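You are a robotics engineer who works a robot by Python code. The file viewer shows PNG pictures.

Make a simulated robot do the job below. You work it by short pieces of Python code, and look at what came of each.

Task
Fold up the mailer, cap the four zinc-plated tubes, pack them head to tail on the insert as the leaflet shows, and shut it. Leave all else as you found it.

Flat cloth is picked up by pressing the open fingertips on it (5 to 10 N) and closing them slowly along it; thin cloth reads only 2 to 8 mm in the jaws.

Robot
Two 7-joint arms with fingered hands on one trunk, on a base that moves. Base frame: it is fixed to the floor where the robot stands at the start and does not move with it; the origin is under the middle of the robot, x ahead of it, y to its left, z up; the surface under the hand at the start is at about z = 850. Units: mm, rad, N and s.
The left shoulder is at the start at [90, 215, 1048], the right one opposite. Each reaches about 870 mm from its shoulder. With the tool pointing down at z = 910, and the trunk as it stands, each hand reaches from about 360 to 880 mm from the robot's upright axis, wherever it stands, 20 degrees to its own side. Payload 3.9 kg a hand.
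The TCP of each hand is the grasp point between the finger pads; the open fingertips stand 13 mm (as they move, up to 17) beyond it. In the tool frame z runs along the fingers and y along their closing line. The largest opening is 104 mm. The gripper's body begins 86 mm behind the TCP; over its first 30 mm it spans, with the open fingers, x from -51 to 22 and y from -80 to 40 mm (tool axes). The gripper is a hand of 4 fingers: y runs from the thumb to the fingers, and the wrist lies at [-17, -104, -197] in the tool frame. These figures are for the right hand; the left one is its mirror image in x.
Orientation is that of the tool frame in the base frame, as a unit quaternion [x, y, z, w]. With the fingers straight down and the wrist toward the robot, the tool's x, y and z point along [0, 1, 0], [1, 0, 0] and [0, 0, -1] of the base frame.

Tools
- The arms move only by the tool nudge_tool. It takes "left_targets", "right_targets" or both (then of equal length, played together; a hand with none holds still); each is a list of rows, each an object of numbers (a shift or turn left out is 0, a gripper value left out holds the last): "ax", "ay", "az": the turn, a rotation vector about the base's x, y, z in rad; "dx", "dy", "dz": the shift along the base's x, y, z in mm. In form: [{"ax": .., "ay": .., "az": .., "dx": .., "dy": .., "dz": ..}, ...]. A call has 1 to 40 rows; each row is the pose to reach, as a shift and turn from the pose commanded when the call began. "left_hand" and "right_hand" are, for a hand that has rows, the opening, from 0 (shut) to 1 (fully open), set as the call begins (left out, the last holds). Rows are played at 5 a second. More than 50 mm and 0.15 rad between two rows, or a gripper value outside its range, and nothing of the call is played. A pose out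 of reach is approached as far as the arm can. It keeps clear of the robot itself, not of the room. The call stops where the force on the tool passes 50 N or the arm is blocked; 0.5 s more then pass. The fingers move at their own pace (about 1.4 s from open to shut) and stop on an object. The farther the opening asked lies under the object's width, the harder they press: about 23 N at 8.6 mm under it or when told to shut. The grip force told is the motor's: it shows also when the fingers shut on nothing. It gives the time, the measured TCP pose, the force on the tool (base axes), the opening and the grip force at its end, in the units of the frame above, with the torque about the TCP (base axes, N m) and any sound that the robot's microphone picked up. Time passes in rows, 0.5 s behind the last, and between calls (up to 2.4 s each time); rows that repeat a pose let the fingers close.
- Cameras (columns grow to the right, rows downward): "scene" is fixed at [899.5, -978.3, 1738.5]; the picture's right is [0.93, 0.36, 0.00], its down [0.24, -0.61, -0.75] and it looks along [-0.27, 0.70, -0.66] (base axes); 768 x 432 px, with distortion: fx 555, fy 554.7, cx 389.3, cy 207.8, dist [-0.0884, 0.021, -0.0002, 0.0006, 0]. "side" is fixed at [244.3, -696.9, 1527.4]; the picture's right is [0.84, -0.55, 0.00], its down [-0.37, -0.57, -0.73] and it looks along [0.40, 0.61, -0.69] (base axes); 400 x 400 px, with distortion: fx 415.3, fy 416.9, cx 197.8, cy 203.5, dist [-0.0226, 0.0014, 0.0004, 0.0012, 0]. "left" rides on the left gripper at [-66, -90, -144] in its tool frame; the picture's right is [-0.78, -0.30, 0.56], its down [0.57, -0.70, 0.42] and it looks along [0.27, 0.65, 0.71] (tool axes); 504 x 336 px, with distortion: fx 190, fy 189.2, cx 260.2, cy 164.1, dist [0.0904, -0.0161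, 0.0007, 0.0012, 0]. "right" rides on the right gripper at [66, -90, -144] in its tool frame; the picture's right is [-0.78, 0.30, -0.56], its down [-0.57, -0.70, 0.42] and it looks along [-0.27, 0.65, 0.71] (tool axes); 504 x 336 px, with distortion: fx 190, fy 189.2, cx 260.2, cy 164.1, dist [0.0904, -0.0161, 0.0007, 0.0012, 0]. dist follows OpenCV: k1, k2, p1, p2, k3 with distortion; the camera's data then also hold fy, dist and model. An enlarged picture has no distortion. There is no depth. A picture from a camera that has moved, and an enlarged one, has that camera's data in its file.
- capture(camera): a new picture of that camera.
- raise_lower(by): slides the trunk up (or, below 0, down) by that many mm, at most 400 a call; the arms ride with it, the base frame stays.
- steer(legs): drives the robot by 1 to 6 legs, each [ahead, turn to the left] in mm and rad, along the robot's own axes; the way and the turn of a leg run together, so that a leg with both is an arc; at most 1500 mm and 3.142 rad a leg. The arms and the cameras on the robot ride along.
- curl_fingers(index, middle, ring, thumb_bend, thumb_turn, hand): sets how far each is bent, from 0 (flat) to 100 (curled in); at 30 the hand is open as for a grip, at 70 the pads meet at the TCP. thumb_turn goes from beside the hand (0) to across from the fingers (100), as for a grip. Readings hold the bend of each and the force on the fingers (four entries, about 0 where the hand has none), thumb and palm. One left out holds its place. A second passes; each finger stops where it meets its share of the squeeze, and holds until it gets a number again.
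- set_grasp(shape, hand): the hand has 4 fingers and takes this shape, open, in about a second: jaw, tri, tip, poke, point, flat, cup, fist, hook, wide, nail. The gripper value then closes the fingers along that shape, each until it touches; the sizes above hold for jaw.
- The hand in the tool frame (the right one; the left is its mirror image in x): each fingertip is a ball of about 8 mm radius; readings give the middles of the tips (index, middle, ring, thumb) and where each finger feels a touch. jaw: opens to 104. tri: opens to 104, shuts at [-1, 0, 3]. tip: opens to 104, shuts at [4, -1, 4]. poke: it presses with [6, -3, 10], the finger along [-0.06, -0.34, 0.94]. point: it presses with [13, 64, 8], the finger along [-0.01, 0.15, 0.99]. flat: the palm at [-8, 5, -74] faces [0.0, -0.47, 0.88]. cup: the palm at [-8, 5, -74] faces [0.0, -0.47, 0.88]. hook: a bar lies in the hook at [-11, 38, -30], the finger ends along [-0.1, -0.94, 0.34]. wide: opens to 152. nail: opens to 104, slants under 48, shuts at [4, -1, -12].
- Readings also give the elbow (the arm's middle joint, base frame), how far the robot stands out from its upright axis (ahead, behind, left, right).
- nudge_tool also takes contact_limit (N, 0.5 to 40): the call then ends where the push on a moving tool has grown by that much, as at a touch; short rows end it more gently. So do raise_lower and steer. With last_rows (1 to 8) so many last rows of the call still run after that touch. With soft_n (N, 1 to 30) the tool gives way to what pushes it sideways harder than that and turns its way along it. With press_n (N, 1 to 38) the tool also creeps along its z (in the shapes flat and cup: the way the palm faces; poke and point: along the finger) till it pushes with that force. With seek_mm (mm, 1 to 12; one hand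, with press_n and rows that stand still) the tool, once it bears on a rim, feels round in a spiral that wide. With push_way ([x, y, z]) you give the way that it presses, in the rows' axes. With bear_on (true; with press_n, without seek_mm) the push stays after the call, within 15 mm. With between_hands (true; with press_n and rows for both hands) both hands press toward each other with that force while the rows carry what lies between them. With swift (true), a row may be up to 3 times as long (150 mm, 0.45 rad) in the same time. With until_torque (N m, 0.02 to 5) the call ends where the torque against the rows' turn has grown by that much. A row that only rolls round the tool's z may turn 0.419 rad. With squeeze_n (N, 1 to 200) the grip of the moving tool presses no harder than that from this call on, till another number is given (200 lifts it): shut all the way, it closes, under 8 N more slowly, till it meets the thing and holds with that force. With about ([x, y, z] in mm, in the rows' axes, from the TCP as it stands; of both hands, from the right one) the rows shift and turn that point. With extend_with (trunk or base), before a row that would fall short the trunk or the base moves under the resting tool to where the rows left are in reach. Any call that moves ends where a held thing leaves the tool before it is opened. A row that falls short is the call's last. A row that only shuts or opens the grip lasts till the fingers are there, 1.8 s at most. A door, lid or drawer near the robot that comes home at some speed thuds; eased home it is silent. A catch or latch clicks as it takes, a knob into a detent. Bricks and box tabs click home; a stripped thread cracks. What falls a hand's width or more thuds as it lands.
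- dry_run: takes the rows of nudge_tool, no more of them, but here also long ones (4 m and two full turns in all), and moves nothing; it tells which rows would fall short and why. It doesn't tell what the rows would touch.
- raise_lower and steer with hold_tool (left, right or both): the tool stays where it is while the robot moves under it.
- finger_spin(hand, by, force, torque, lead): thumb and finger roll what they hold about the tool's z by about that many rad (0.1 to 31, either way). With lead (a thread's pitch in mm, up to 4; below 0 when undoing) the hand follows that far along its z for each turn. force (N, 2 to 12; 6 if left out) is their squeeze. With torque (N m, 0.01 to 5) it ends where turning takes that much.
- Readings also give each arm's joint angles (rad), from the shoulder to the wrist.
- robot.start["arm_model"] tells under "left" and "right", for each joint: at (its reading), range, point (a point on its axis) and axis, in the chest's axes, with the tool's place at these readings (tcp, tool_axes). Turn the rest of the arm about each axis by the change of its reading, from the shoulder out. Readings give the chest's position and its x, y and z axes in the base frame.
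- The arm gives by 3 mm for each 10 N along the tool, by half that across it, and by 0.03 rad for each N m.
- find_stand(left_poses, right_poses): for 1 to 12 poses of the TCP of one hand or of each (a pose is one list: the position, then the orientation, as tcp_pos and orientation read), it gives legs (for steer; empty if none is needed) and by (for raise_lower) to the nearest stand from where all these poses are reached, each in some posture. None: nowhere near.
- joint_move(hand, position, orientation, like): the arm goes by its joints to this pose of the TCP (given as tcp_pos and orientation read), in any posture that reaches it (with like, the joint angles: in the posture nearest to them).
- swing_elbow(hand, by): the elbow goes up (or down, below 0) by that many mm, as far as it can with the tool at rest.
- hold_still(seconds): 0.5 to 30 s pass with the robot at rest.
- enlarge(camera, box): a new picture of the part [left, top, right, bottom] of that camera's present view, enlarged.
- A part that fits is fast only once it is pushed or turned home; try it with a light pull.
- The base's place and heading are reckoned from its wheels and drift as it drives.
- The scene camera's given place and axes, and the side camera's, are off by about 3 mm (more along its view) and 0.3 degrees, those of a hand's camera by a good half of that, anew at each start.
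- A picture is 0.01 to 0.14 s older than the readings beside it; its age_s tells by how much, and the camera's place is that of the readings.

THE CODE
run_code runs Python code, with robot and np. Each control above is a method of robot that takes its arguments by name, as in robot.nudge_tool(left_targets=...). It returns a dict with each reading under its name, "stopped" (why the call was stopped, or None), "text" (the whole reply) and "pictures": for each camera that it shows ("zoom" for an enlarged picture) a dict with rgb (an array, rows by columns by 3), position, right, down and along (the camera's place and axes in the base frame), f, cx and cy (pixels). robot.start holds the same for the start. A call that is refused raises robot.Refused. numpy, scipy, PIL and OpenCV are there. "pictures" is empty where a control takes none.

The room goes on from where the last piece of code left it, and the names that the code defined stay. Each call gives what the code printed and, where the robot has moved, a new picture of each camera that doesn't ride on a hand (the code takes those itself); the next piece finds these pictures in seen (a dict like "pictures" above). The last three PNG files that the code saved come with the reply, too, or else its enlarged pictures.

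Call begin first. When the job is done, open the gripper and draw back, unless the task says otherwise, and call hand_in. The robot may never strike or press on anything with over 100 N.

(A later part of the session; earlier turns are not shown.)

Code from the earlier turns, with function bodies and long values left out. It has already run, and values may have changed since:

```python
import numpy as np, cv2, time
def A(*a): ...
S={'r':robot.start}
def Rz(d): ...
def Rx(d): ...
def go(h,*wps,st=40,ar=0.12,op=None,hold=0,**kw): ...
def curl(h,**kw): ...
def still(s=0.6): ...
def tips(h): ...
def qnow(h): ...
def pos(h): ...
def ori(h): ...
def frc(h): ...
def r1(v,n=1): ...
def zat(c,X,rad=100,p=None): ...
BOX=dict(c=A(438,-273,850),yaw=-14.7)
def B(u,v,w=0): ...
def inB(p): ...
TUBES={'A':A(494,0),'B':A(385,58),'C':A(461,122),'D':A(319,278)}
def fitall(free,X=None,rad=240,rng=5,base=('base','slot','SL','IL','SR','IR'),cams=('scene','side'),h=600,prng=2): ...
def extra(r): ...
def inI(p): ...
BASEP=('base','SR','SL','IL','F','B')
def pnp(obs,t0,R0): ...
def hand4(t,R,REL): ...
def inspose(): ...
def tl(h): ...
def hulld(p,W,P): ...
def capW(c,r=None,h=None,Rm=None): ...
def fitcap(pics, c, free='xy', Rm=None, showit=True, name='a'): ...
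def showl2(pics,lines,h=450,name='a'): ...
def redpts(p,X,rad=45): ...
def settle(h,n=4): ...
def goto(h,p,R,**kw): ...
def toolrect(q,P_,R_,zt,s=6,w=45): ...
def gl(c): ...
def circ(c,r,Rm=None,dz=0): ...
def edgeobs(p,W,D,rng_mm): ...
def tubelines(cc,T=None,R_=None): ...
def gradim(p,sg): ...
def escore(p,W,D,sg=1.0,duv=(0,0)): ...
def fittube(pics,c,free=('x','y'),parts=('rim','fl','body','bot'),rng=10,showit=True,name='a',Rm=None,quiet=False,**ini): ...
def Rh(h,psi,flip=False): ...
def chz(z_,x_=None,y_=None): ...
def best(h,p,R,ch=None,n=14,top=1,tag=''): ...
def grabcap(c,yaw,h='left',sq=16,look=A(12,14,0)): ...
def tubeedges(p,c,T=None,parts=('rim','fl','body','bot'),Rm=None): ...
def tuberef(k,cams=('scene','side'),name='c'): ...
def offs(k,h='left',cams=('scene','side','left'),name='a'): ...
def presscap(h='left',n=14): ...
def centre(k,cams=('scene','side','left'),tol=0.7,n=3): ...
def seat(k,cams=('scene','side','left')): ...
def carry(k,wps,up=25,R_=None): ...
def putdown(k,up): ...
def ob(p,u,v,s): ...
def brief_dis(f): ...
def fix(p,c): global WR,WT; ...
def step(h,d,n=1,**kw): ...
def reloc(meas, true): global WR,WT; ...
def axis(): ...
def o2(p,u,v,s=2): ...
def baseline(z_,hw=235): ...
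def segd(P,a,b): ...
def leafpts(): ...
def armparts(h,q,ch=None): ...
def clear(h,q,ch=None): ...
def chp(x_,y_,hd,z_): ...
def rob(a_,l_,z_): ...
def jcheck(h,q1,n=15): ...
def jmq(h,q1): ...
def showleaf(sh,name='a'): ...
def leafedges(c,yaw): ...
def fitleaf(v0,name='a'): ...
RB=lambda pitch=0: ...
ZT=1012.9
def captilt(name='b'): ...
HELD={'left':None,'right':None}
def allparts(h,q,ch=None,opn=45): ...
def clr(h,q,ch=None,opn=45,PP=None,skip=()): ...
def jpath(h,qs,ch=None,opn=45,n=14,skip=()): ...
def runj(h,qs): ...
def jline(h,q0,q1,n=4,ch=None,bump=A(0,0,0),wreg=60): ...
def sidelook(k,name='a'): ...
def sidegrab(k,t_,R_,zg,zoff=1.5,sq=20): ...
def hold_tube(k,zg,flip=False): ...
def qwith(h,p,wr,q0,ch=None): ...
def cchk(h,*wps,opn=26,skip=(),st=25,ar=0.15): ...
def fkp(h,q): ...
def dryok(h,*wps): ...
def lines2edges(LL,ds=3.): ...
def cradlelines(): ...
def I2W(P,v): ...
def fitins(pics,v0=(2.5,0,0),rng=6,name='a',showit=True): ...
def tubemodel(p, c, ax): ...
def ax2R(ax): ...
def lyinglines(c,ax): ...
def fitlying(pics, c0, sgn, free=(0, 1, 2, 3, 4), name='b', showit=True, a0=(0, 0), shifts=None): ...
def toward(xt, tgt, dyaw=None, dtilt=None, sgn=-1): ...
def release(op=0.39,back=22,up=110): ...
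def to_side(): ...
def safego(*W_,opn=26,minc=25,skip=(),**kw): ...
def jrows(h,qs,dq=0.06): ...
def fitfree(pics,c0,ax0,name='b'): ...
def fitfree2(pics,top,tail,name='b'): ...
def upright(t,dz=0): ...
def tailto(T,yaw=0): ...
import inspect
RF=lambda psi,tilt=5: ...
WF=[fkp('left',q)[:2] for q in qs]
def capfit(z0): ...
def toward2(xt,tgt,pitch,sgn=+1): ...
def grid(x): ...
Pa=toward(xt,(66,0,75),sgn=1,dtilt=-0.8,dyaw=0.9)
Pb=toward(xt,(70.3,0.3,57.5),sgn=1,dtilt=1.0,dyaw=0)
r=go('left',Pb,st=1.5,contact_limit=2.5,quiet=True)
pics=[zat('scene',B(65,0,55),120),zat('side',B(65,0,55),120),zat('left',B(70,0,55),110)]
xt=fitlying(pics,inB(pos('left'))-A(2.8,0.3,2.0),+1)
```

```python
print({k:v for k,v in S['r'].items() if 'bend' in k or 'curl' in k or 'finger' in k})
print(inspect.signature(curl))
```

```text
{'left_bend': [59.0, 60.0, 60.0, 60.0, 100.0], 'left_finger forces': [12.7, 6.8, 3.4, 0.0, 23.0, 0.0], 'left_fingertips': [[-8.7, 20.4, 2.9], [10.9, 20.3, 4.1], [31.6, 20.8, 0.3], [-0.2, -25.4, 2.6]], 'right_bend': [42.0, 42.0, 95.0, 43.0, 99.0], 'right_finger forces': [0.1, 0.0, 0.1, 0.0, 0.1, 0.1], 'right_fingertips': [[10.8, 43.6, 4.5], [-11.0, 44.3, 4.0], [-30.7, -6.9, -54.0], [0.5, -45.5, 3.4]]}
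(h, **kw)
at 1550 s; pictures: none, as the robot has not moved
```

```python
r=step('left',Rz(BOX['yaw']).apply([1.5,-1,0]),1)
r=curl('left',index=53,middle=54,ring=54); print(S['r']['left_bend'],S['r']['left_finger forces'],r1(frc('left')),extra(S['r']),r1(tl('left')))
pics=[zat('scene',B(65,0,45),120),zat('side',B(65,0,45),120),zat('left',B(70,0,45),110)]
x4=fitlying(pics,A(77,0,33),+1)
```

```text
[[-8.5, 28.8, 4.2], [11.3, 28.9, 3.9], [32.2, 29.2, 0.8], [0.0, -22.4, 2.3]] [54.0, 53.0, 54.0, 58.0, 100.0] [0.1, 5.8, 0.0, 0.0, 1.3, 0.1]
[54.0, 53.0, 54.0, 58.0, 100.0] [0.1, 5.8, 0.0, 0.0, 1.3, 0.1] [-3.8, -0.6, 1.2] {'stops so far': 1} [[-8.5, 28.8, 4.2], [11.3, 28.9, 3.9], [32.2, 29.2, 0.8], [0.0, -22.4, 2.3]]
tube (u,v,w,yaw,tilt) [76.0, 1.1, 27.0, 5.4, -1.1] 0.48
at 1551 s; pictures: scene, side, b.png
```

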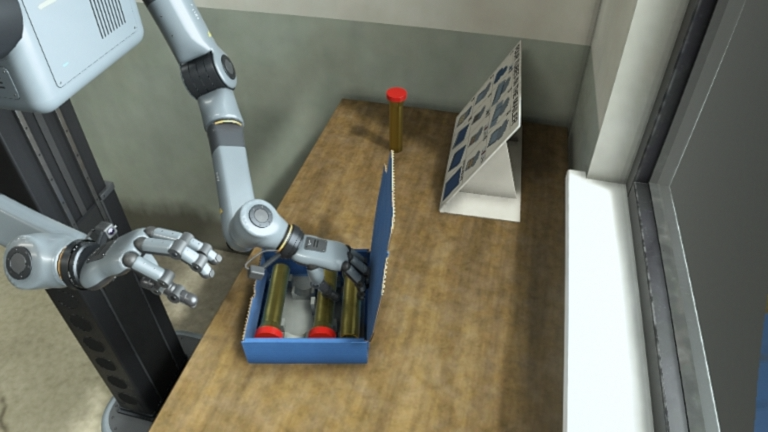

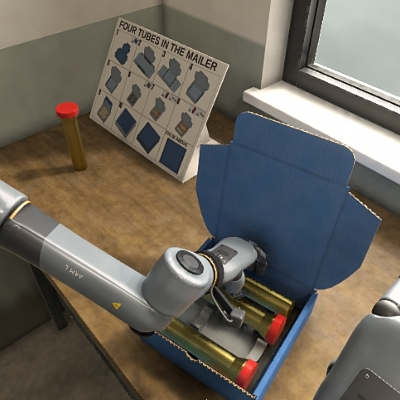

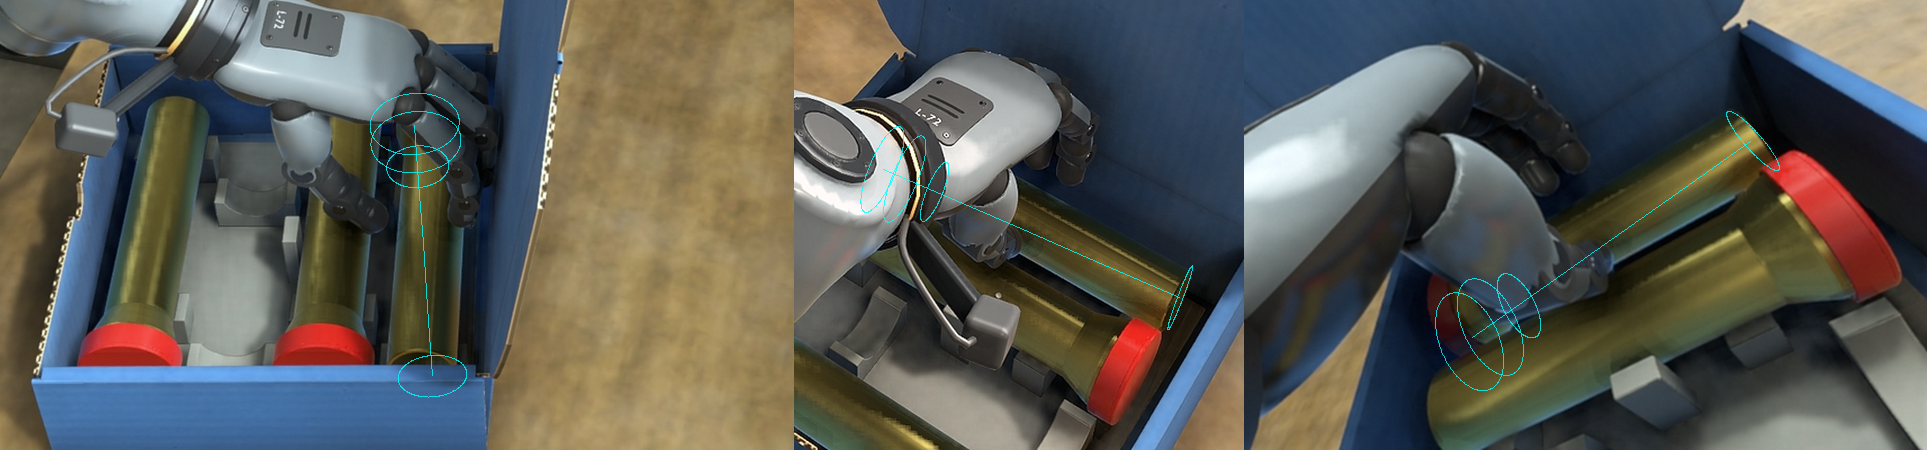

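```python
HELD['left']=None
bw=lambda u,v,w: Rz(BOX['yaw']).apply([u,v,w])
r=step('left',bw(-3,0,12),4); print(r1(frc('left')))
r=step('left',bw(-15,0,25),5); print(r1(frc('left')))
go('left',None,hold=2,op=0.5,quiet=True) if 0 else None
r=go('left',(B(10,10,150),RB(10)),(B(-30,30,190),RB(0)),st=20,quiet=True); settle('left')
fitall(['lid','B'],base=BASEP); print(BOX)
pics=[zat('scene',B(0,0,40),150),zat('side',B(0,0,40),150),zat('left',B(0,0,40),150)]
x4=fitlying(pics,A(77,0,33),+1,name='b'); x3=fitlying(pics,A(27,0,33),-1,showit=False); x1=fitlying(pics,A(-73,0,33),-1,showit=False)
```

```text
[0.1, -0.1, 0.1]
[0.0, 0.0, 0.8]
box [453.0, -458.4] 14.32 {} score 1.302
box [453.0, -458.4] 14.32 {'lid': -2.9} score 1.043
box [453.0, -458.4] 14.32 {'B': 86.2} score 1.043
{'c': array([ 453. , -458.4,  850. ]), 'yaw': np.float64(14.31683127904816)}
tube (u,v,w,yaw,tilt) [77.3, -0.3, 31.0, -0.6, 0.7] 0.71
tube (u,v,w,yaw,tilt) [26.8, -4.4, 32.9, -1.1, 0.3] 0.72
tube (u,v,w,yaw,tilt) [-74.1, -2.5, 33.3, -0.6, 0.3] 0.75
at 1557 s; pictures: scene, side, a.png, b.png
```

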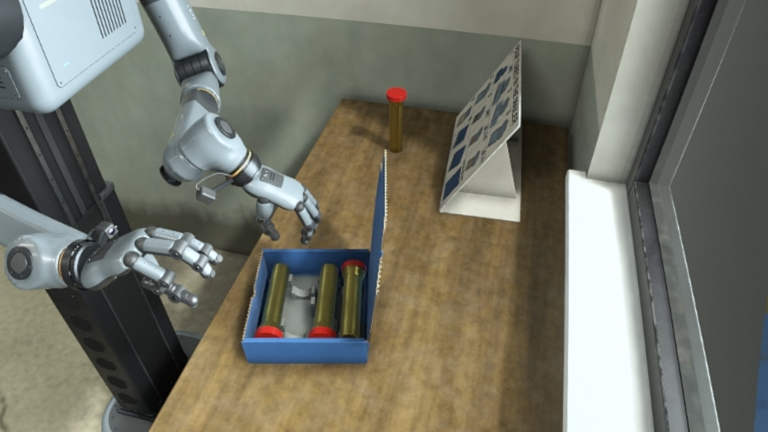

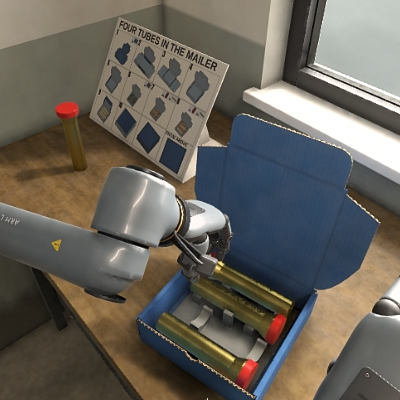

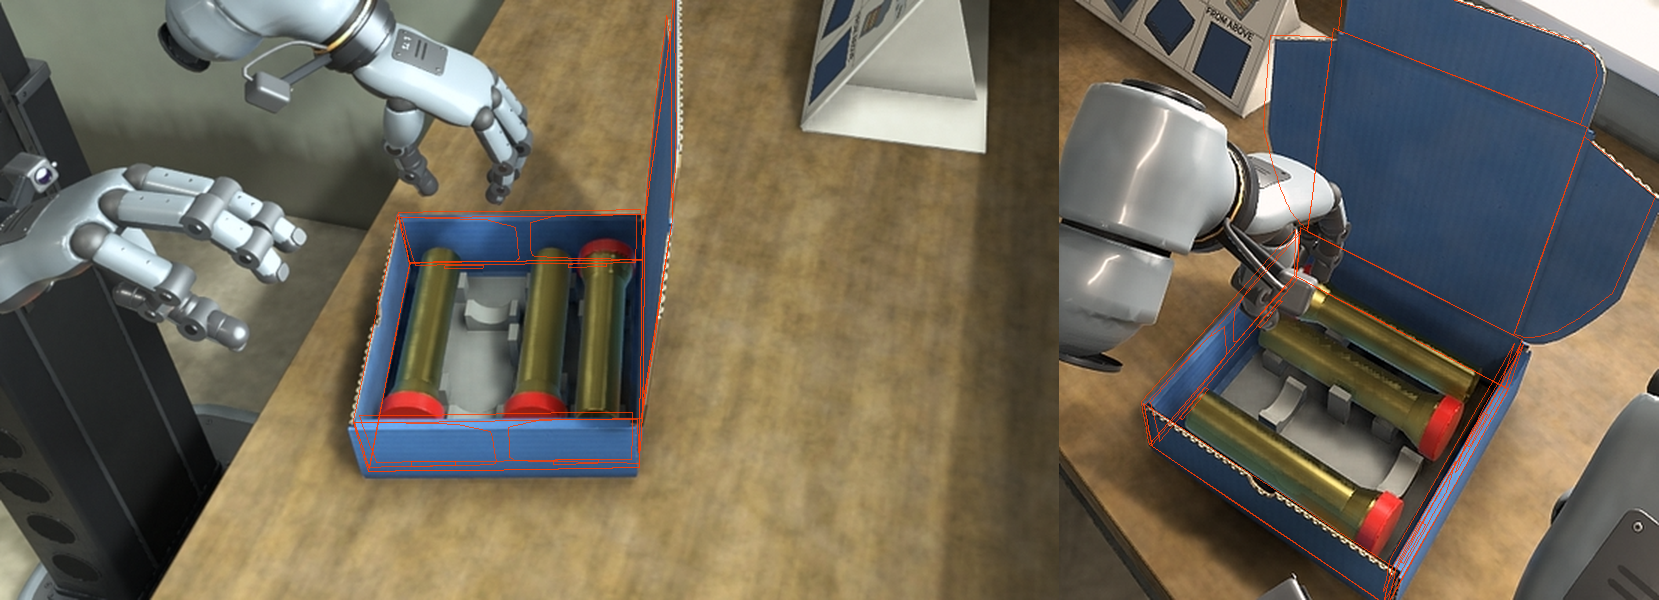

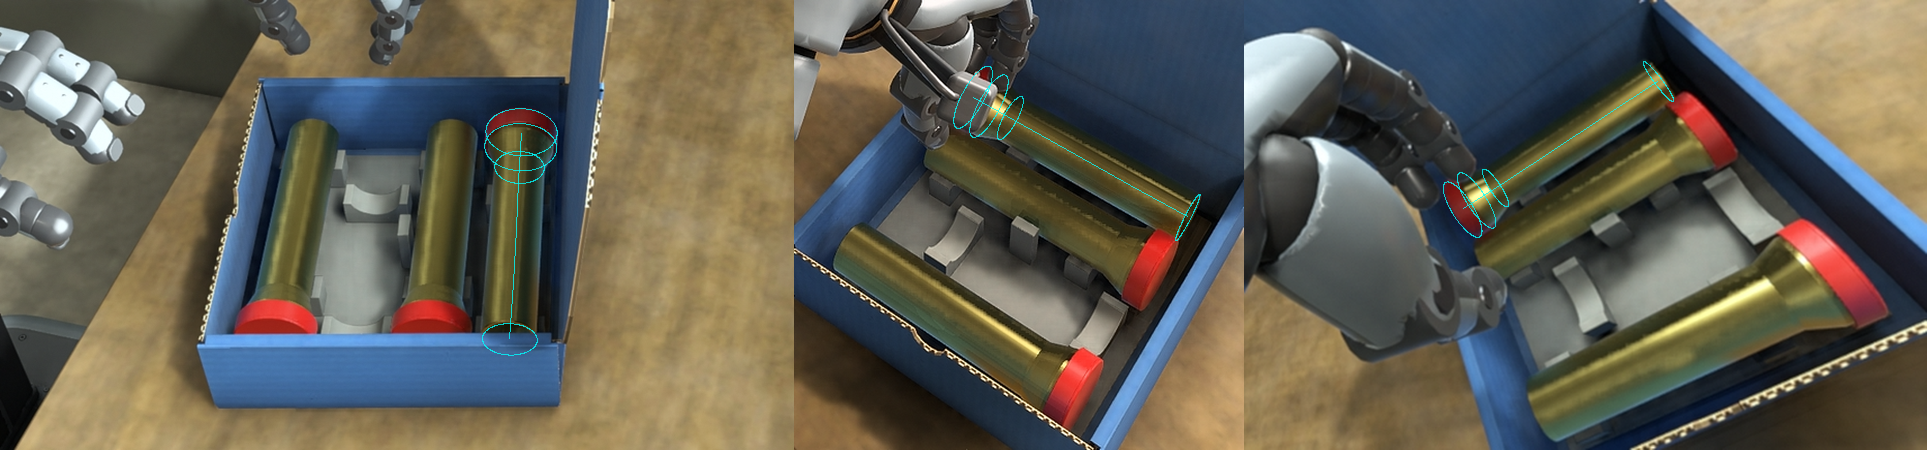

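```python
BOX['c']=A(453.7,-461.4,850)
go('left',None,hold=3,op=0.7,quiet=True); print(S['r']['left_bend'],r1(tl('left')))
tD=TUBES['D']-A(1,1.5); R_=RF(45); zt=R_.apply([0,0,1]); G=np.r_[tD,940]
WD=WF[1:]+[(G-zt*95+A(0,0,60),R_),(G-zt*70+A(0,0,25),R_)]
a_,w_=cchk('left',*WD,opn=70); cchk('left',*WD,(G-zt*50,R_),(G,R_),opn=70,skip=('D',)); b_=dryok('left',*WD,(G-zt*50,R_),(G,R_)); print(b_)
if a_ and b_ and w_>20:
    r=go('left',*WD,st=35,ar=0.12,quiet=True); print(r['stopped'],r1(qnow('left'),2))
    r=go('left',(G-zt*50,R_),st=6,contact_limit=3,quiet=True); print(r['stopped']); settle('left')
    pa=[zat('scene',np.r_[TUBES['D'],ZT],70),zat('side',np.r_[TUBES['D'],ZT],70)]
    c_=fitcap(pa,np.r_[TUBES['D'],ZT],showit=False)
    t2=sidelook('D'); print(t2,tD)
```

```text
[42.0, 42.0, 42.0, 43.0, 99.0] [[-10.7, 43.7, 4.2], [10.7, 44.0, 4.1], [32.9, 44.0, 0.4], [-0.4, -44.6, 3.0]]
cchk ok (44, 'cam-table') jm 0.35 q [0.3, 1.1, -1.6, 1.2, -1.3, -1.2, 1.5]
cchk ok (13, 'cam-table') jm 0.35 q [0.4, 0.9, -1.6, 0.7, -1.4, -1.1, 1.8]
every row is in reach
True
None [0.31, 1.11, -1.58, 1.16, -1.32, -1.24, 1.52]
None
cap [487.4, 123.3, 1012.9, 26.0, 14.3, 0.0, 0.0] inl 0.35
tube {'x': 489.8, 'y': 125.1} score 0.73
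[489.8 125.1] [486.4 121.6]
at 1567 s; pictures: scene, side, a.png
```

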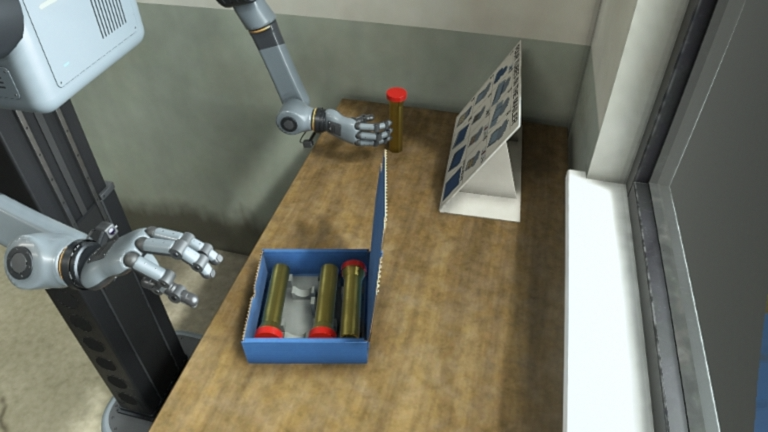

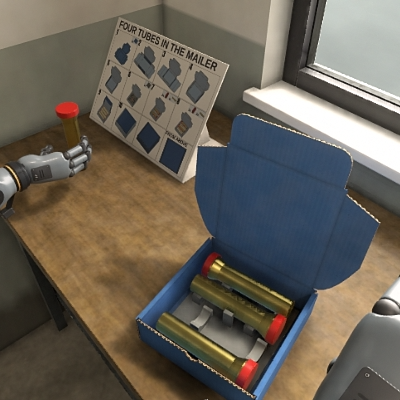

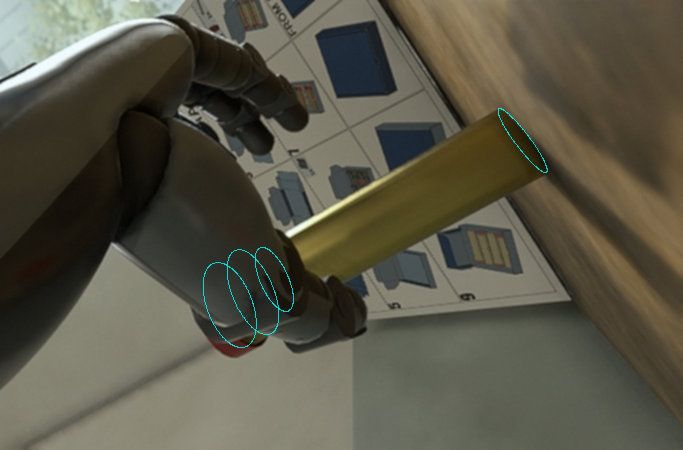

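```python
tD=A(487.2,123.4); G=np.r_[tD,939.6]
go('left',(G,R_),st=10,quiet=True); settle('left'); e=pos('left')-G; print('err',r1(e))
if np.linalg.norm(e)>1.8: step('left',-e*0.8,1); settle('left'); print('err',r1(pos('left')-G))
go('left',None,hold=4,op=0.46,quiet=True)
showl2([zat('scene',G,70),zat('side',G,70),zat('left',G,70)],[circ(t__,8,Rx(50)) for t__ in tips('left')]+[circ(G,17.7)],name='a')
go('left',None,hold=10,op=0.0,squeeze_n=30,quiet=True)
print('grip',S['r']['left_opening'],S['r']['left_finger forces'],S['r']['left_touch'],r1(frc('left')))
Pg=pos('left').copy(); still(1) if 0 else robot.hold_still(seconds=1.5)
step('left',[0,0,4],4); step('left',[0,0,10],6); print(r1(frc('left')),S['r']['left_finger forces'])
P_=pos('left'); pics=[zat('scene',P_,130),zat('side',P_,130),zat('left',P_,130)]; o=fitfree2(pics,np.r_[tD+0.1,1038],np.r_[tD,861])
```

```text
err [-0.7, 0.4, -1.0]
grip 27.8 [11.2, 6.1, 3.1, 0.0, 20.1, 0.0] [[-8.8, 17.2, 2.8], [10.9, 16.0, 2.8], [31.1, 15.6, -0.1], [-0.2, -18.6, 2.0]] [-0.1, 0.0, 0.1]
[0.2, -0.4, -3.3] [12.1, 6.5, 3.2, 0.0, 21.6, 0.0]
tool [-0.6, -1.2, 0.9] [0.99, -0.06, -0.11] box tail [179.7, 555.1, 14.5] cap [170.6, 562.7, 191.1] tilt 3.9 0.65
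at 1579 s; pictures: scene, side, a.png, b.png
```

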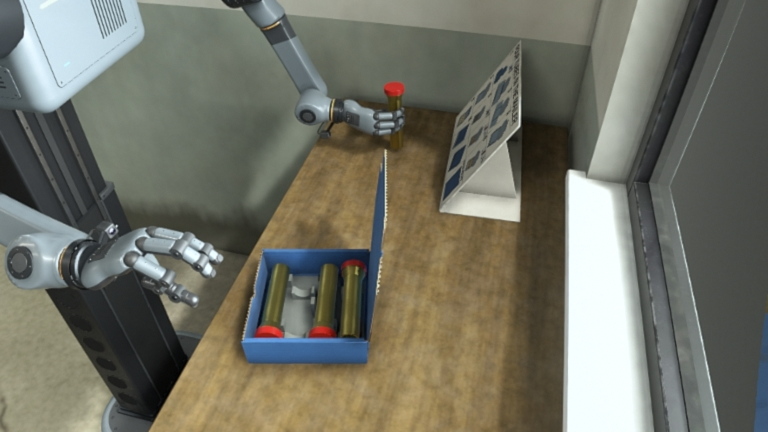

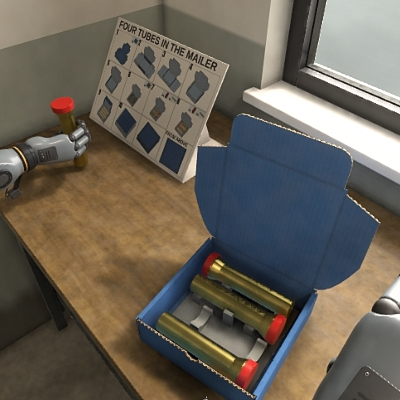

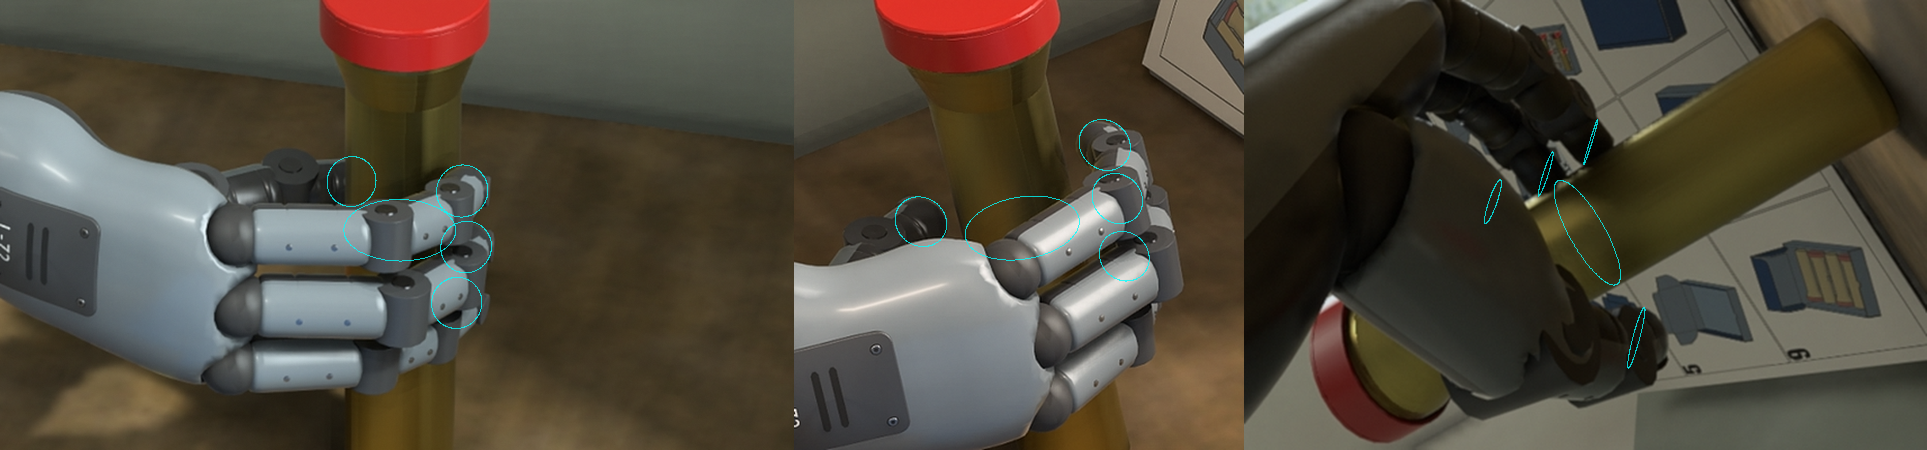

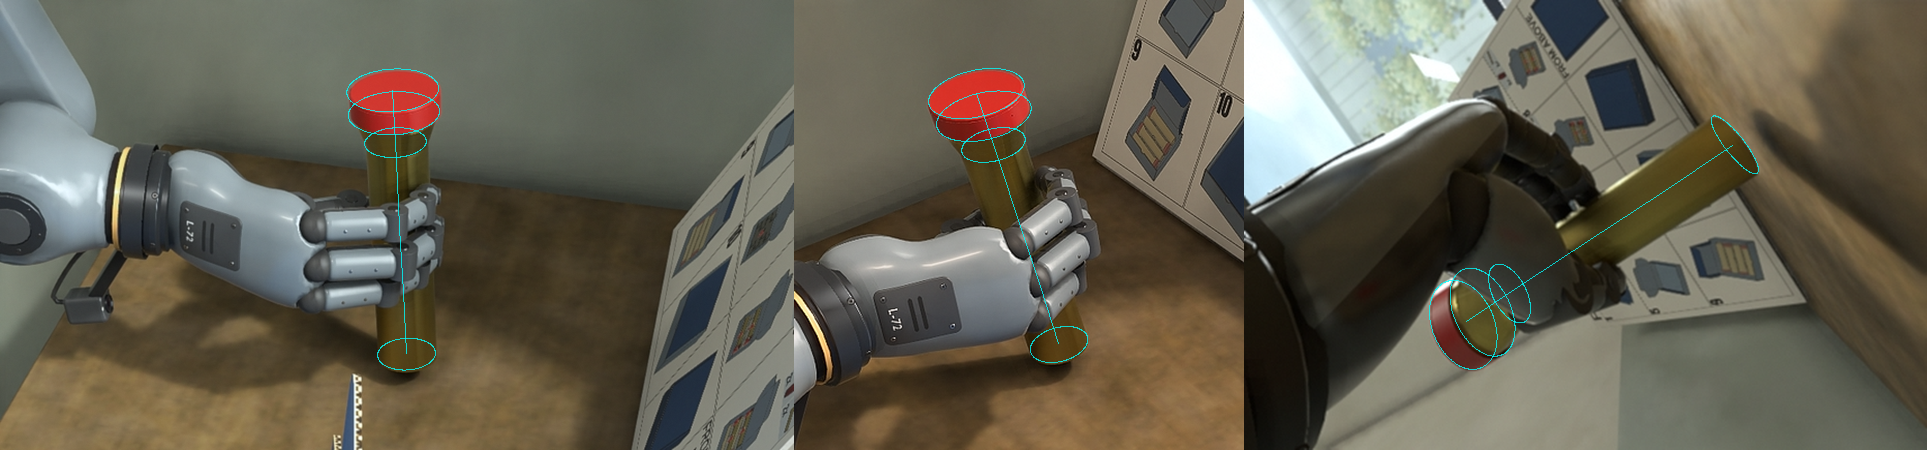

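```python
ends=hold_tube('D',939.2,flip=True)
Pup=(pos('left')+A(-10,-15,45),R_)
WP=[Pup]+WF[::-1][:-1]+[(B(-30,0,185),RB(0))]
a_,w_=cchk('left',*WP,opn=28); b_=dryok('left',*WP)
if a_ and b_ and w_>20:
    r=go('left',Pup,st=8,quiet=True)
    r=go('left',*WP[1:],st=18,ar=0.07,quiet=True); print(r['stopped'],r1(qnow('left'),2),S['r']['left_finger forces'],r1(frc('left'))); settle('left')
    pics=[zat('scene',B(-30,0,130),180),zat('side',B(-30,0,130),180),zat('left',B(-30,0,170),150)]
    xt=fitlying(pics,inB(pos('left'))+A(-2,-1,-1),+1,a0=(1,5))
```

```text
cchk ok (31, 'tube-table') jm 0.36 q [0.2, 0.1, -1.1, 1.6, -0.4, -1.6, 1.4]
every row is in reach
None [0.26, 0.1, -1.12, 1.64, -0.37, -1.56, 1.42] [12.8, 6.6, 3.0, 0.1, 21.8, 0.0] [0.7, 1.1, -2.9]
tube (u,v,w,yaw,tilt) [-31.6, 0.1, 181.9, 1.2, 4.6] 0.57
at 1590 s; pictures: scene, side, b.png
```

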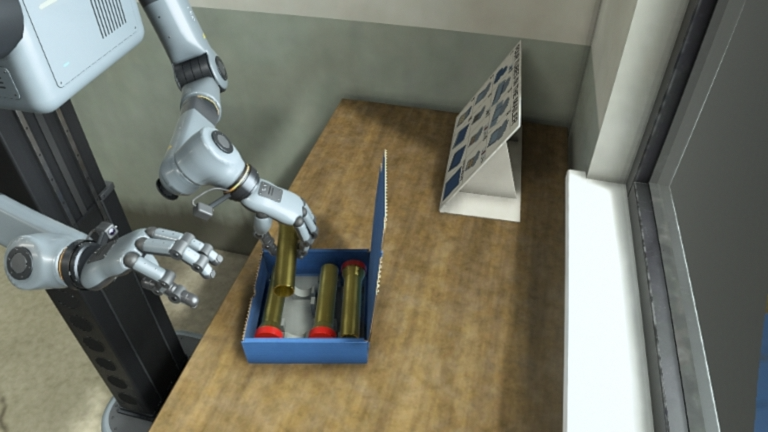

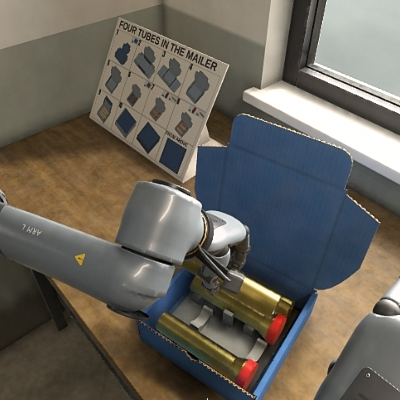

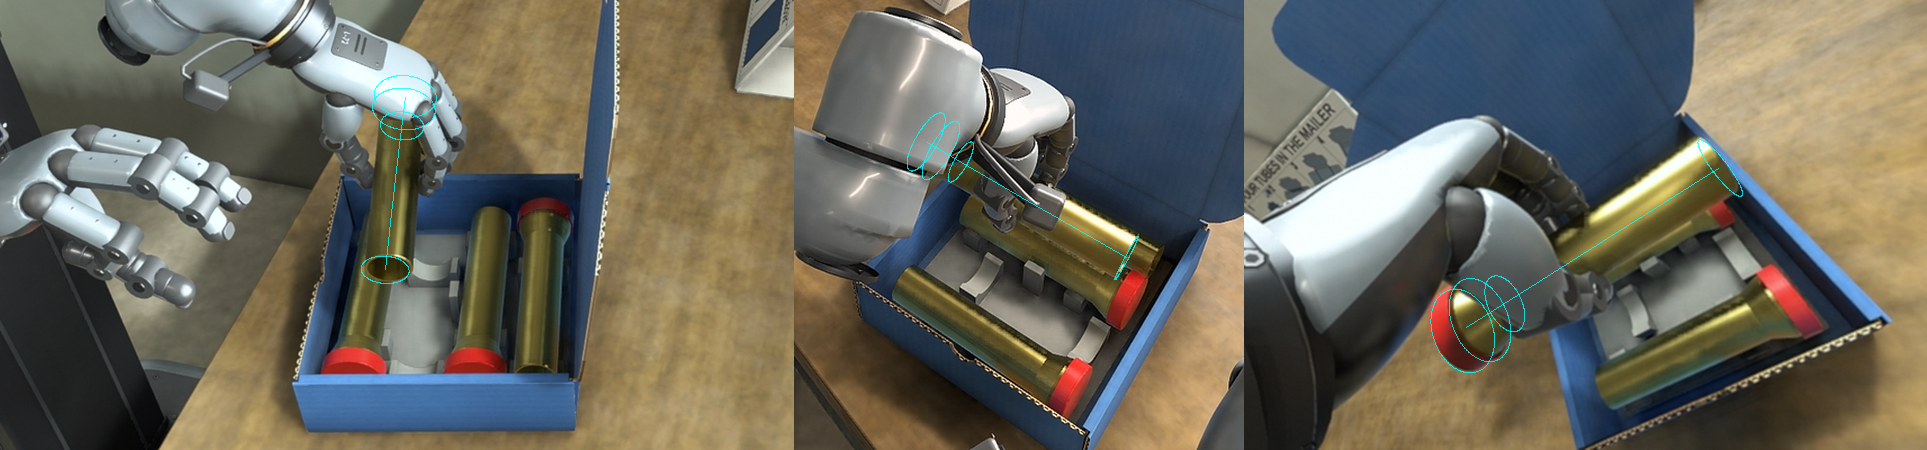

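```python
Pa=toward2(xt,(-24,0,120),14); Pb=toward2(xt,(-24,0,72),14); Pc=toward2(xt,(-24,0,48),14)
cchk('left',Pa,Pb,Pc,opn=28); print(dryok('left',Pa,Pb,Pc))
r=go('left',Pa,st=15,ar=0.06,quiet=True); r=go('left',Pb,st=6,contact_limit=3,quiet=True); print(r['stopped']); settle('left')
pics=[zat('scene',B(-20,0,60),140),zat('side',B(-20,0,60),140),zat('left',B(-24,0,65),130)]
xt=fitlying(pics,A(-24,0,72),+1)
print(r1(inB(pos('left'))),r1(qnow('left'),2),[r1(inB(t)) for t in tips('left')])
```

```text
cchk ok (11, 'tube-IR') jm 0.51 q [0.3, 0.1, -1.3, 1.1, -0.7, -1.2, 1.9]
every row is in reach
True
None
tube (u,v,w,yaw,tilt) [-19.0, 1.1, 72.9, -3.2, -1.2] 0.53
[-18.9, -1.1, 74.4] [0.25, 0.13, -1.29, 1.25, -0.69, -1.2, 1.85] [[3.2, -10.5, 76.8], [2.3, 8.9, 74.8], [2.4, 29.2, 77.0], [-41.5, -1.0, 65.0]]
at 1594 s; pictures: scene, side, b.png
```

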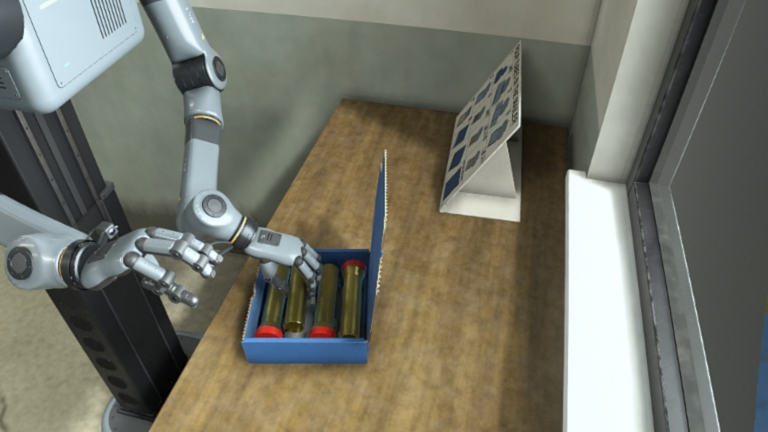

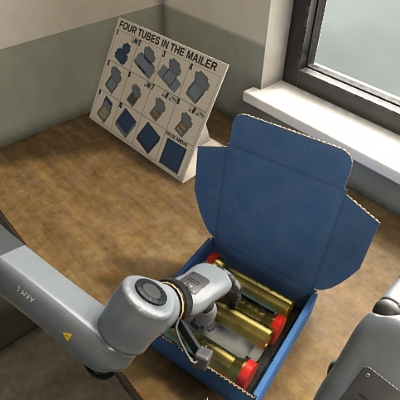

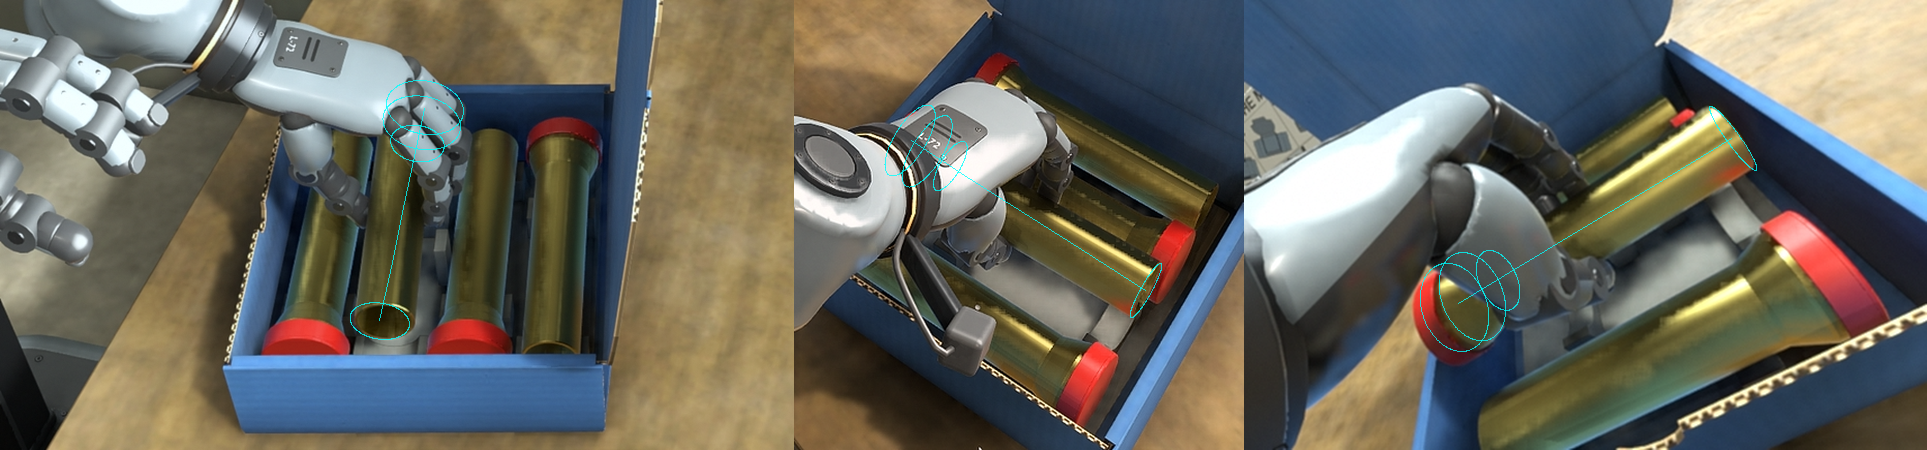

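```python
def pred(ct=(-1,-2,1.5),at_=(0.995,-0.045,-0.09)):
    c=inB(pos('left')+ori('left').apply(ct)); a=Rz(-BOX['yaw']).apply(ori('left').apply(at_)); return np.r_[c,np.degrees(np.arctan2(-a[0],a[1])),np.degrees(np.arcsin(a[2]/np.linalg.norm(a)))]
xp=pred(); print(r1(xp))
for d in (0,2,-2):
    x_=fitlying(pics,xp[:3]+A(d*0.5,0,0),+1,a0=(xp[3]+d,xp[4]),showit=(d==2),name='a')
x_=fitlying(pics[1:],xp[:3],+1,a0=(xp[3]+1,xp[4]),name='b')
```

```text
[-20.5, -2.1, 72.5, 1.2, 0.4]
tube (u,v,w,yaw,tilt) [-19.0, 1.2, 72.6, -3.1, -1.2] 0.53
tube (u,v,w,yaw,tilt) [-22.4, 1.3, 73.9, 0.2, 0.0] 0.58
tube (u,v,w,yaw,tilt) [-18.9, 1.2, 72.2, -3.2, -1.3] 0.53
tube (u,v,w,yaw,tilt) [-21.3, -0.1, 72.3, 2.6, 3.6] 0.6
at 1594 s; pictures: a.png, b.png
```

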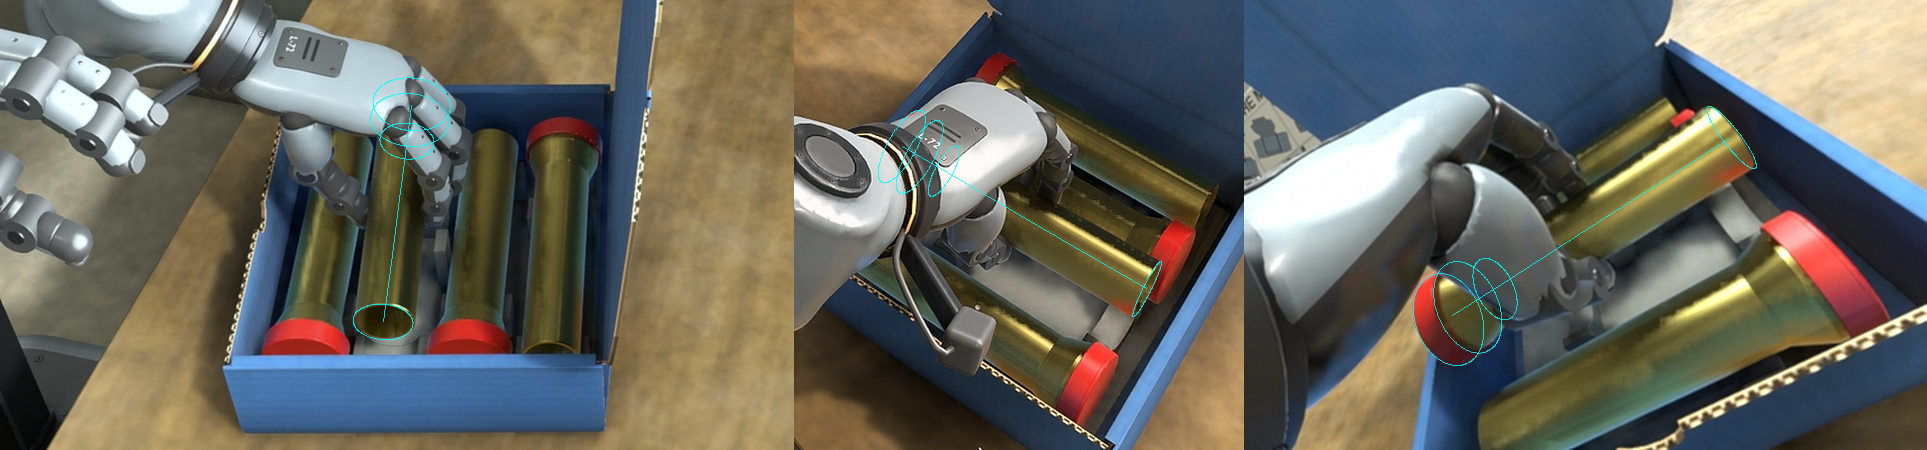

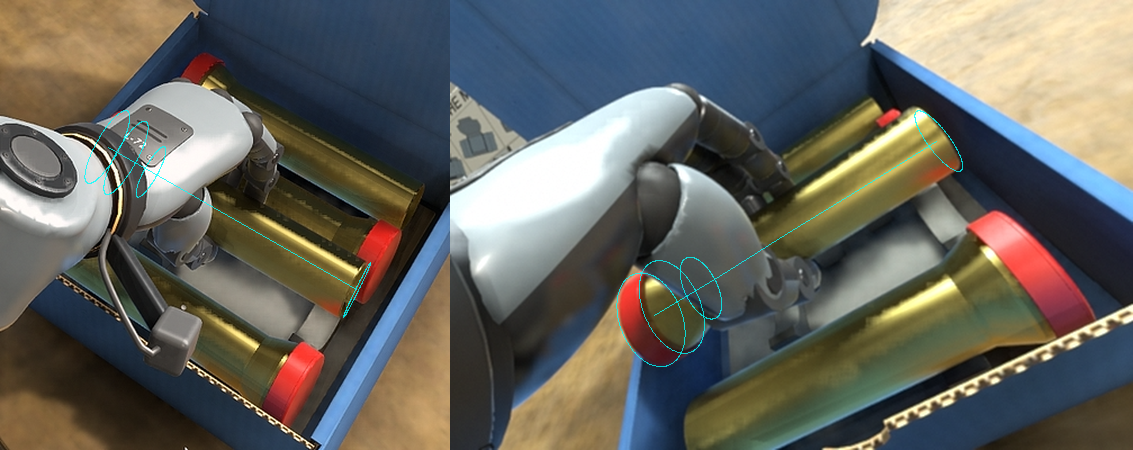

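```python
xt=A(-22.2,0.8,73.5,0.3,0.3)
Pb=toward(xt,(-23.8,0.5,62),sgn=1); Pc=toward(xt,(-23.8,0.5,42),sgn=1)
r=go('left',Pb,st=4,contact_limit=3,quiet=True); print(r['stopped'])
r=go('left',Pc,st=1.7,contact_limit=2.5,quiet=True); print(r['stopped'],r1(frc('left')),S['r']['left_finger forces']); settle('left')
pics=[zat('scene',B(-20,0,45),130),zat('side',B(-20,0,45),130),zat('left',B(-24,0,50),120)]
xp=pred((1,-3,0.5)); print(r1(xp))
xt=fitlying(pics,xp[:3],+1,a0=(1.5,0))
print([r1(inB(t)) for t in tips('left')],S['r']['left_touch'])
```

```text
None
stopped in row 10 (left hand): the force on the tool changed by as much as was asked; the commanded pose now lies on the row's line, as far along as the tool got [-0.4, -0.4, -2.4] [11.4, 7.3, 3.0, 0.0, 21.6, 0.0]
[-21.9, 0.8, 49.9, 0.7, 0.2]
tube (u,v,w,yaw,tilt) [-21.3, -1.0, 53.4, -0.1, 0.3] 0.55
[[2.8, -9.9, 53.7], [2.0, 9.6, 51.6], [2.4, 29.9, 53.8], [-41.7, 0.0, 41.7]] [[-9.5, 17.0, 3.2], [11.2, 15.7, 2.7], [31.4, 15.0, -0.6], [-0.5, -17.7, 0.9]]
at 1598 s; pictures: scene, side, b.png
```

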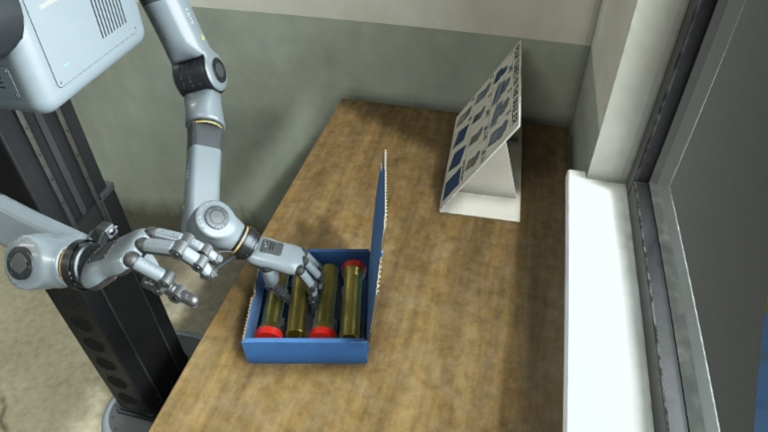

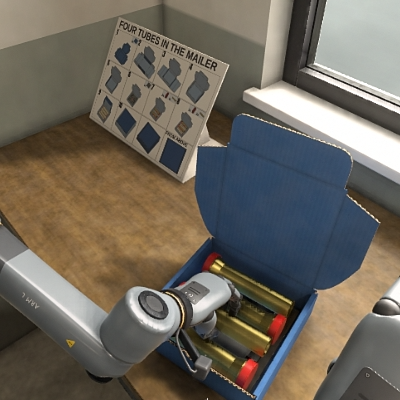

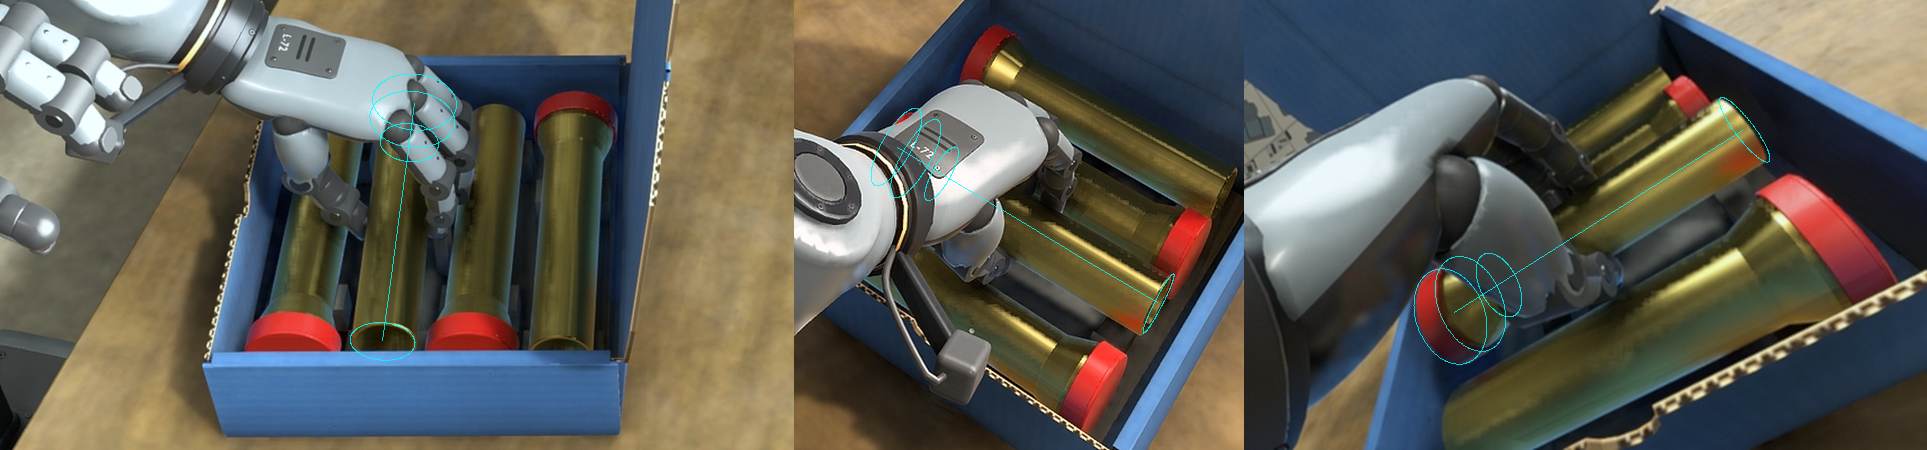

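```python
r=step('left',bw(-1.5,0,1),1)
go('left',None,hold=4,op=0.385,quiet=True); print(S['r']['left_opening'],S['r']['left_finger forces'],r1(frc('left')),extra(S['r']))
HELD['left']=None
pics=[zat('scene',B(-20,0,40),130),zat('side',B(-20,0,40),130),zat('left',B(-24,0,40),120)]
x2=fitlying(pics,A(-23.5,0,33),+1,name='a')
if x2[2]<38 and max(S['r']['left_finger forces'])<2.5:
    r=step('left',bw(-2,0,35),7,contact_limit=3); print(r['stopped'])
    r=go('left',(B(-30,20,130),RB(10)),(B(-40,60,200),RB(0)),st=20,quiet=True); settle('left')
    pics=[zat('scene',B(0,0,40),150),zat('side',B(0,0,40),150),zat('left',B(0,0,40),150)]
    x1=fitlying(pics,A(-73,0,33),-1,showit=False); x2=fitlying(pics,A(-23.5,0,33),+1,name='b'); x3=fitlying(pics,A(27,0,33),-1,showit=False); x4=fitlying(pics,A(77,0,33),+1,showit=False)
```

```text
39.1 [0.0, 0.0, 0.0, 0.1, 4.7, 0.1] [3.5, -0.2, 2.9] {'stops so far': 1}
tube (u,v,w,yaw,tilt) [-22.7, -0.1, 32.9, -3.2, -2.1] 0.58
at 1601 s; pictures: scene, side, a.png
```

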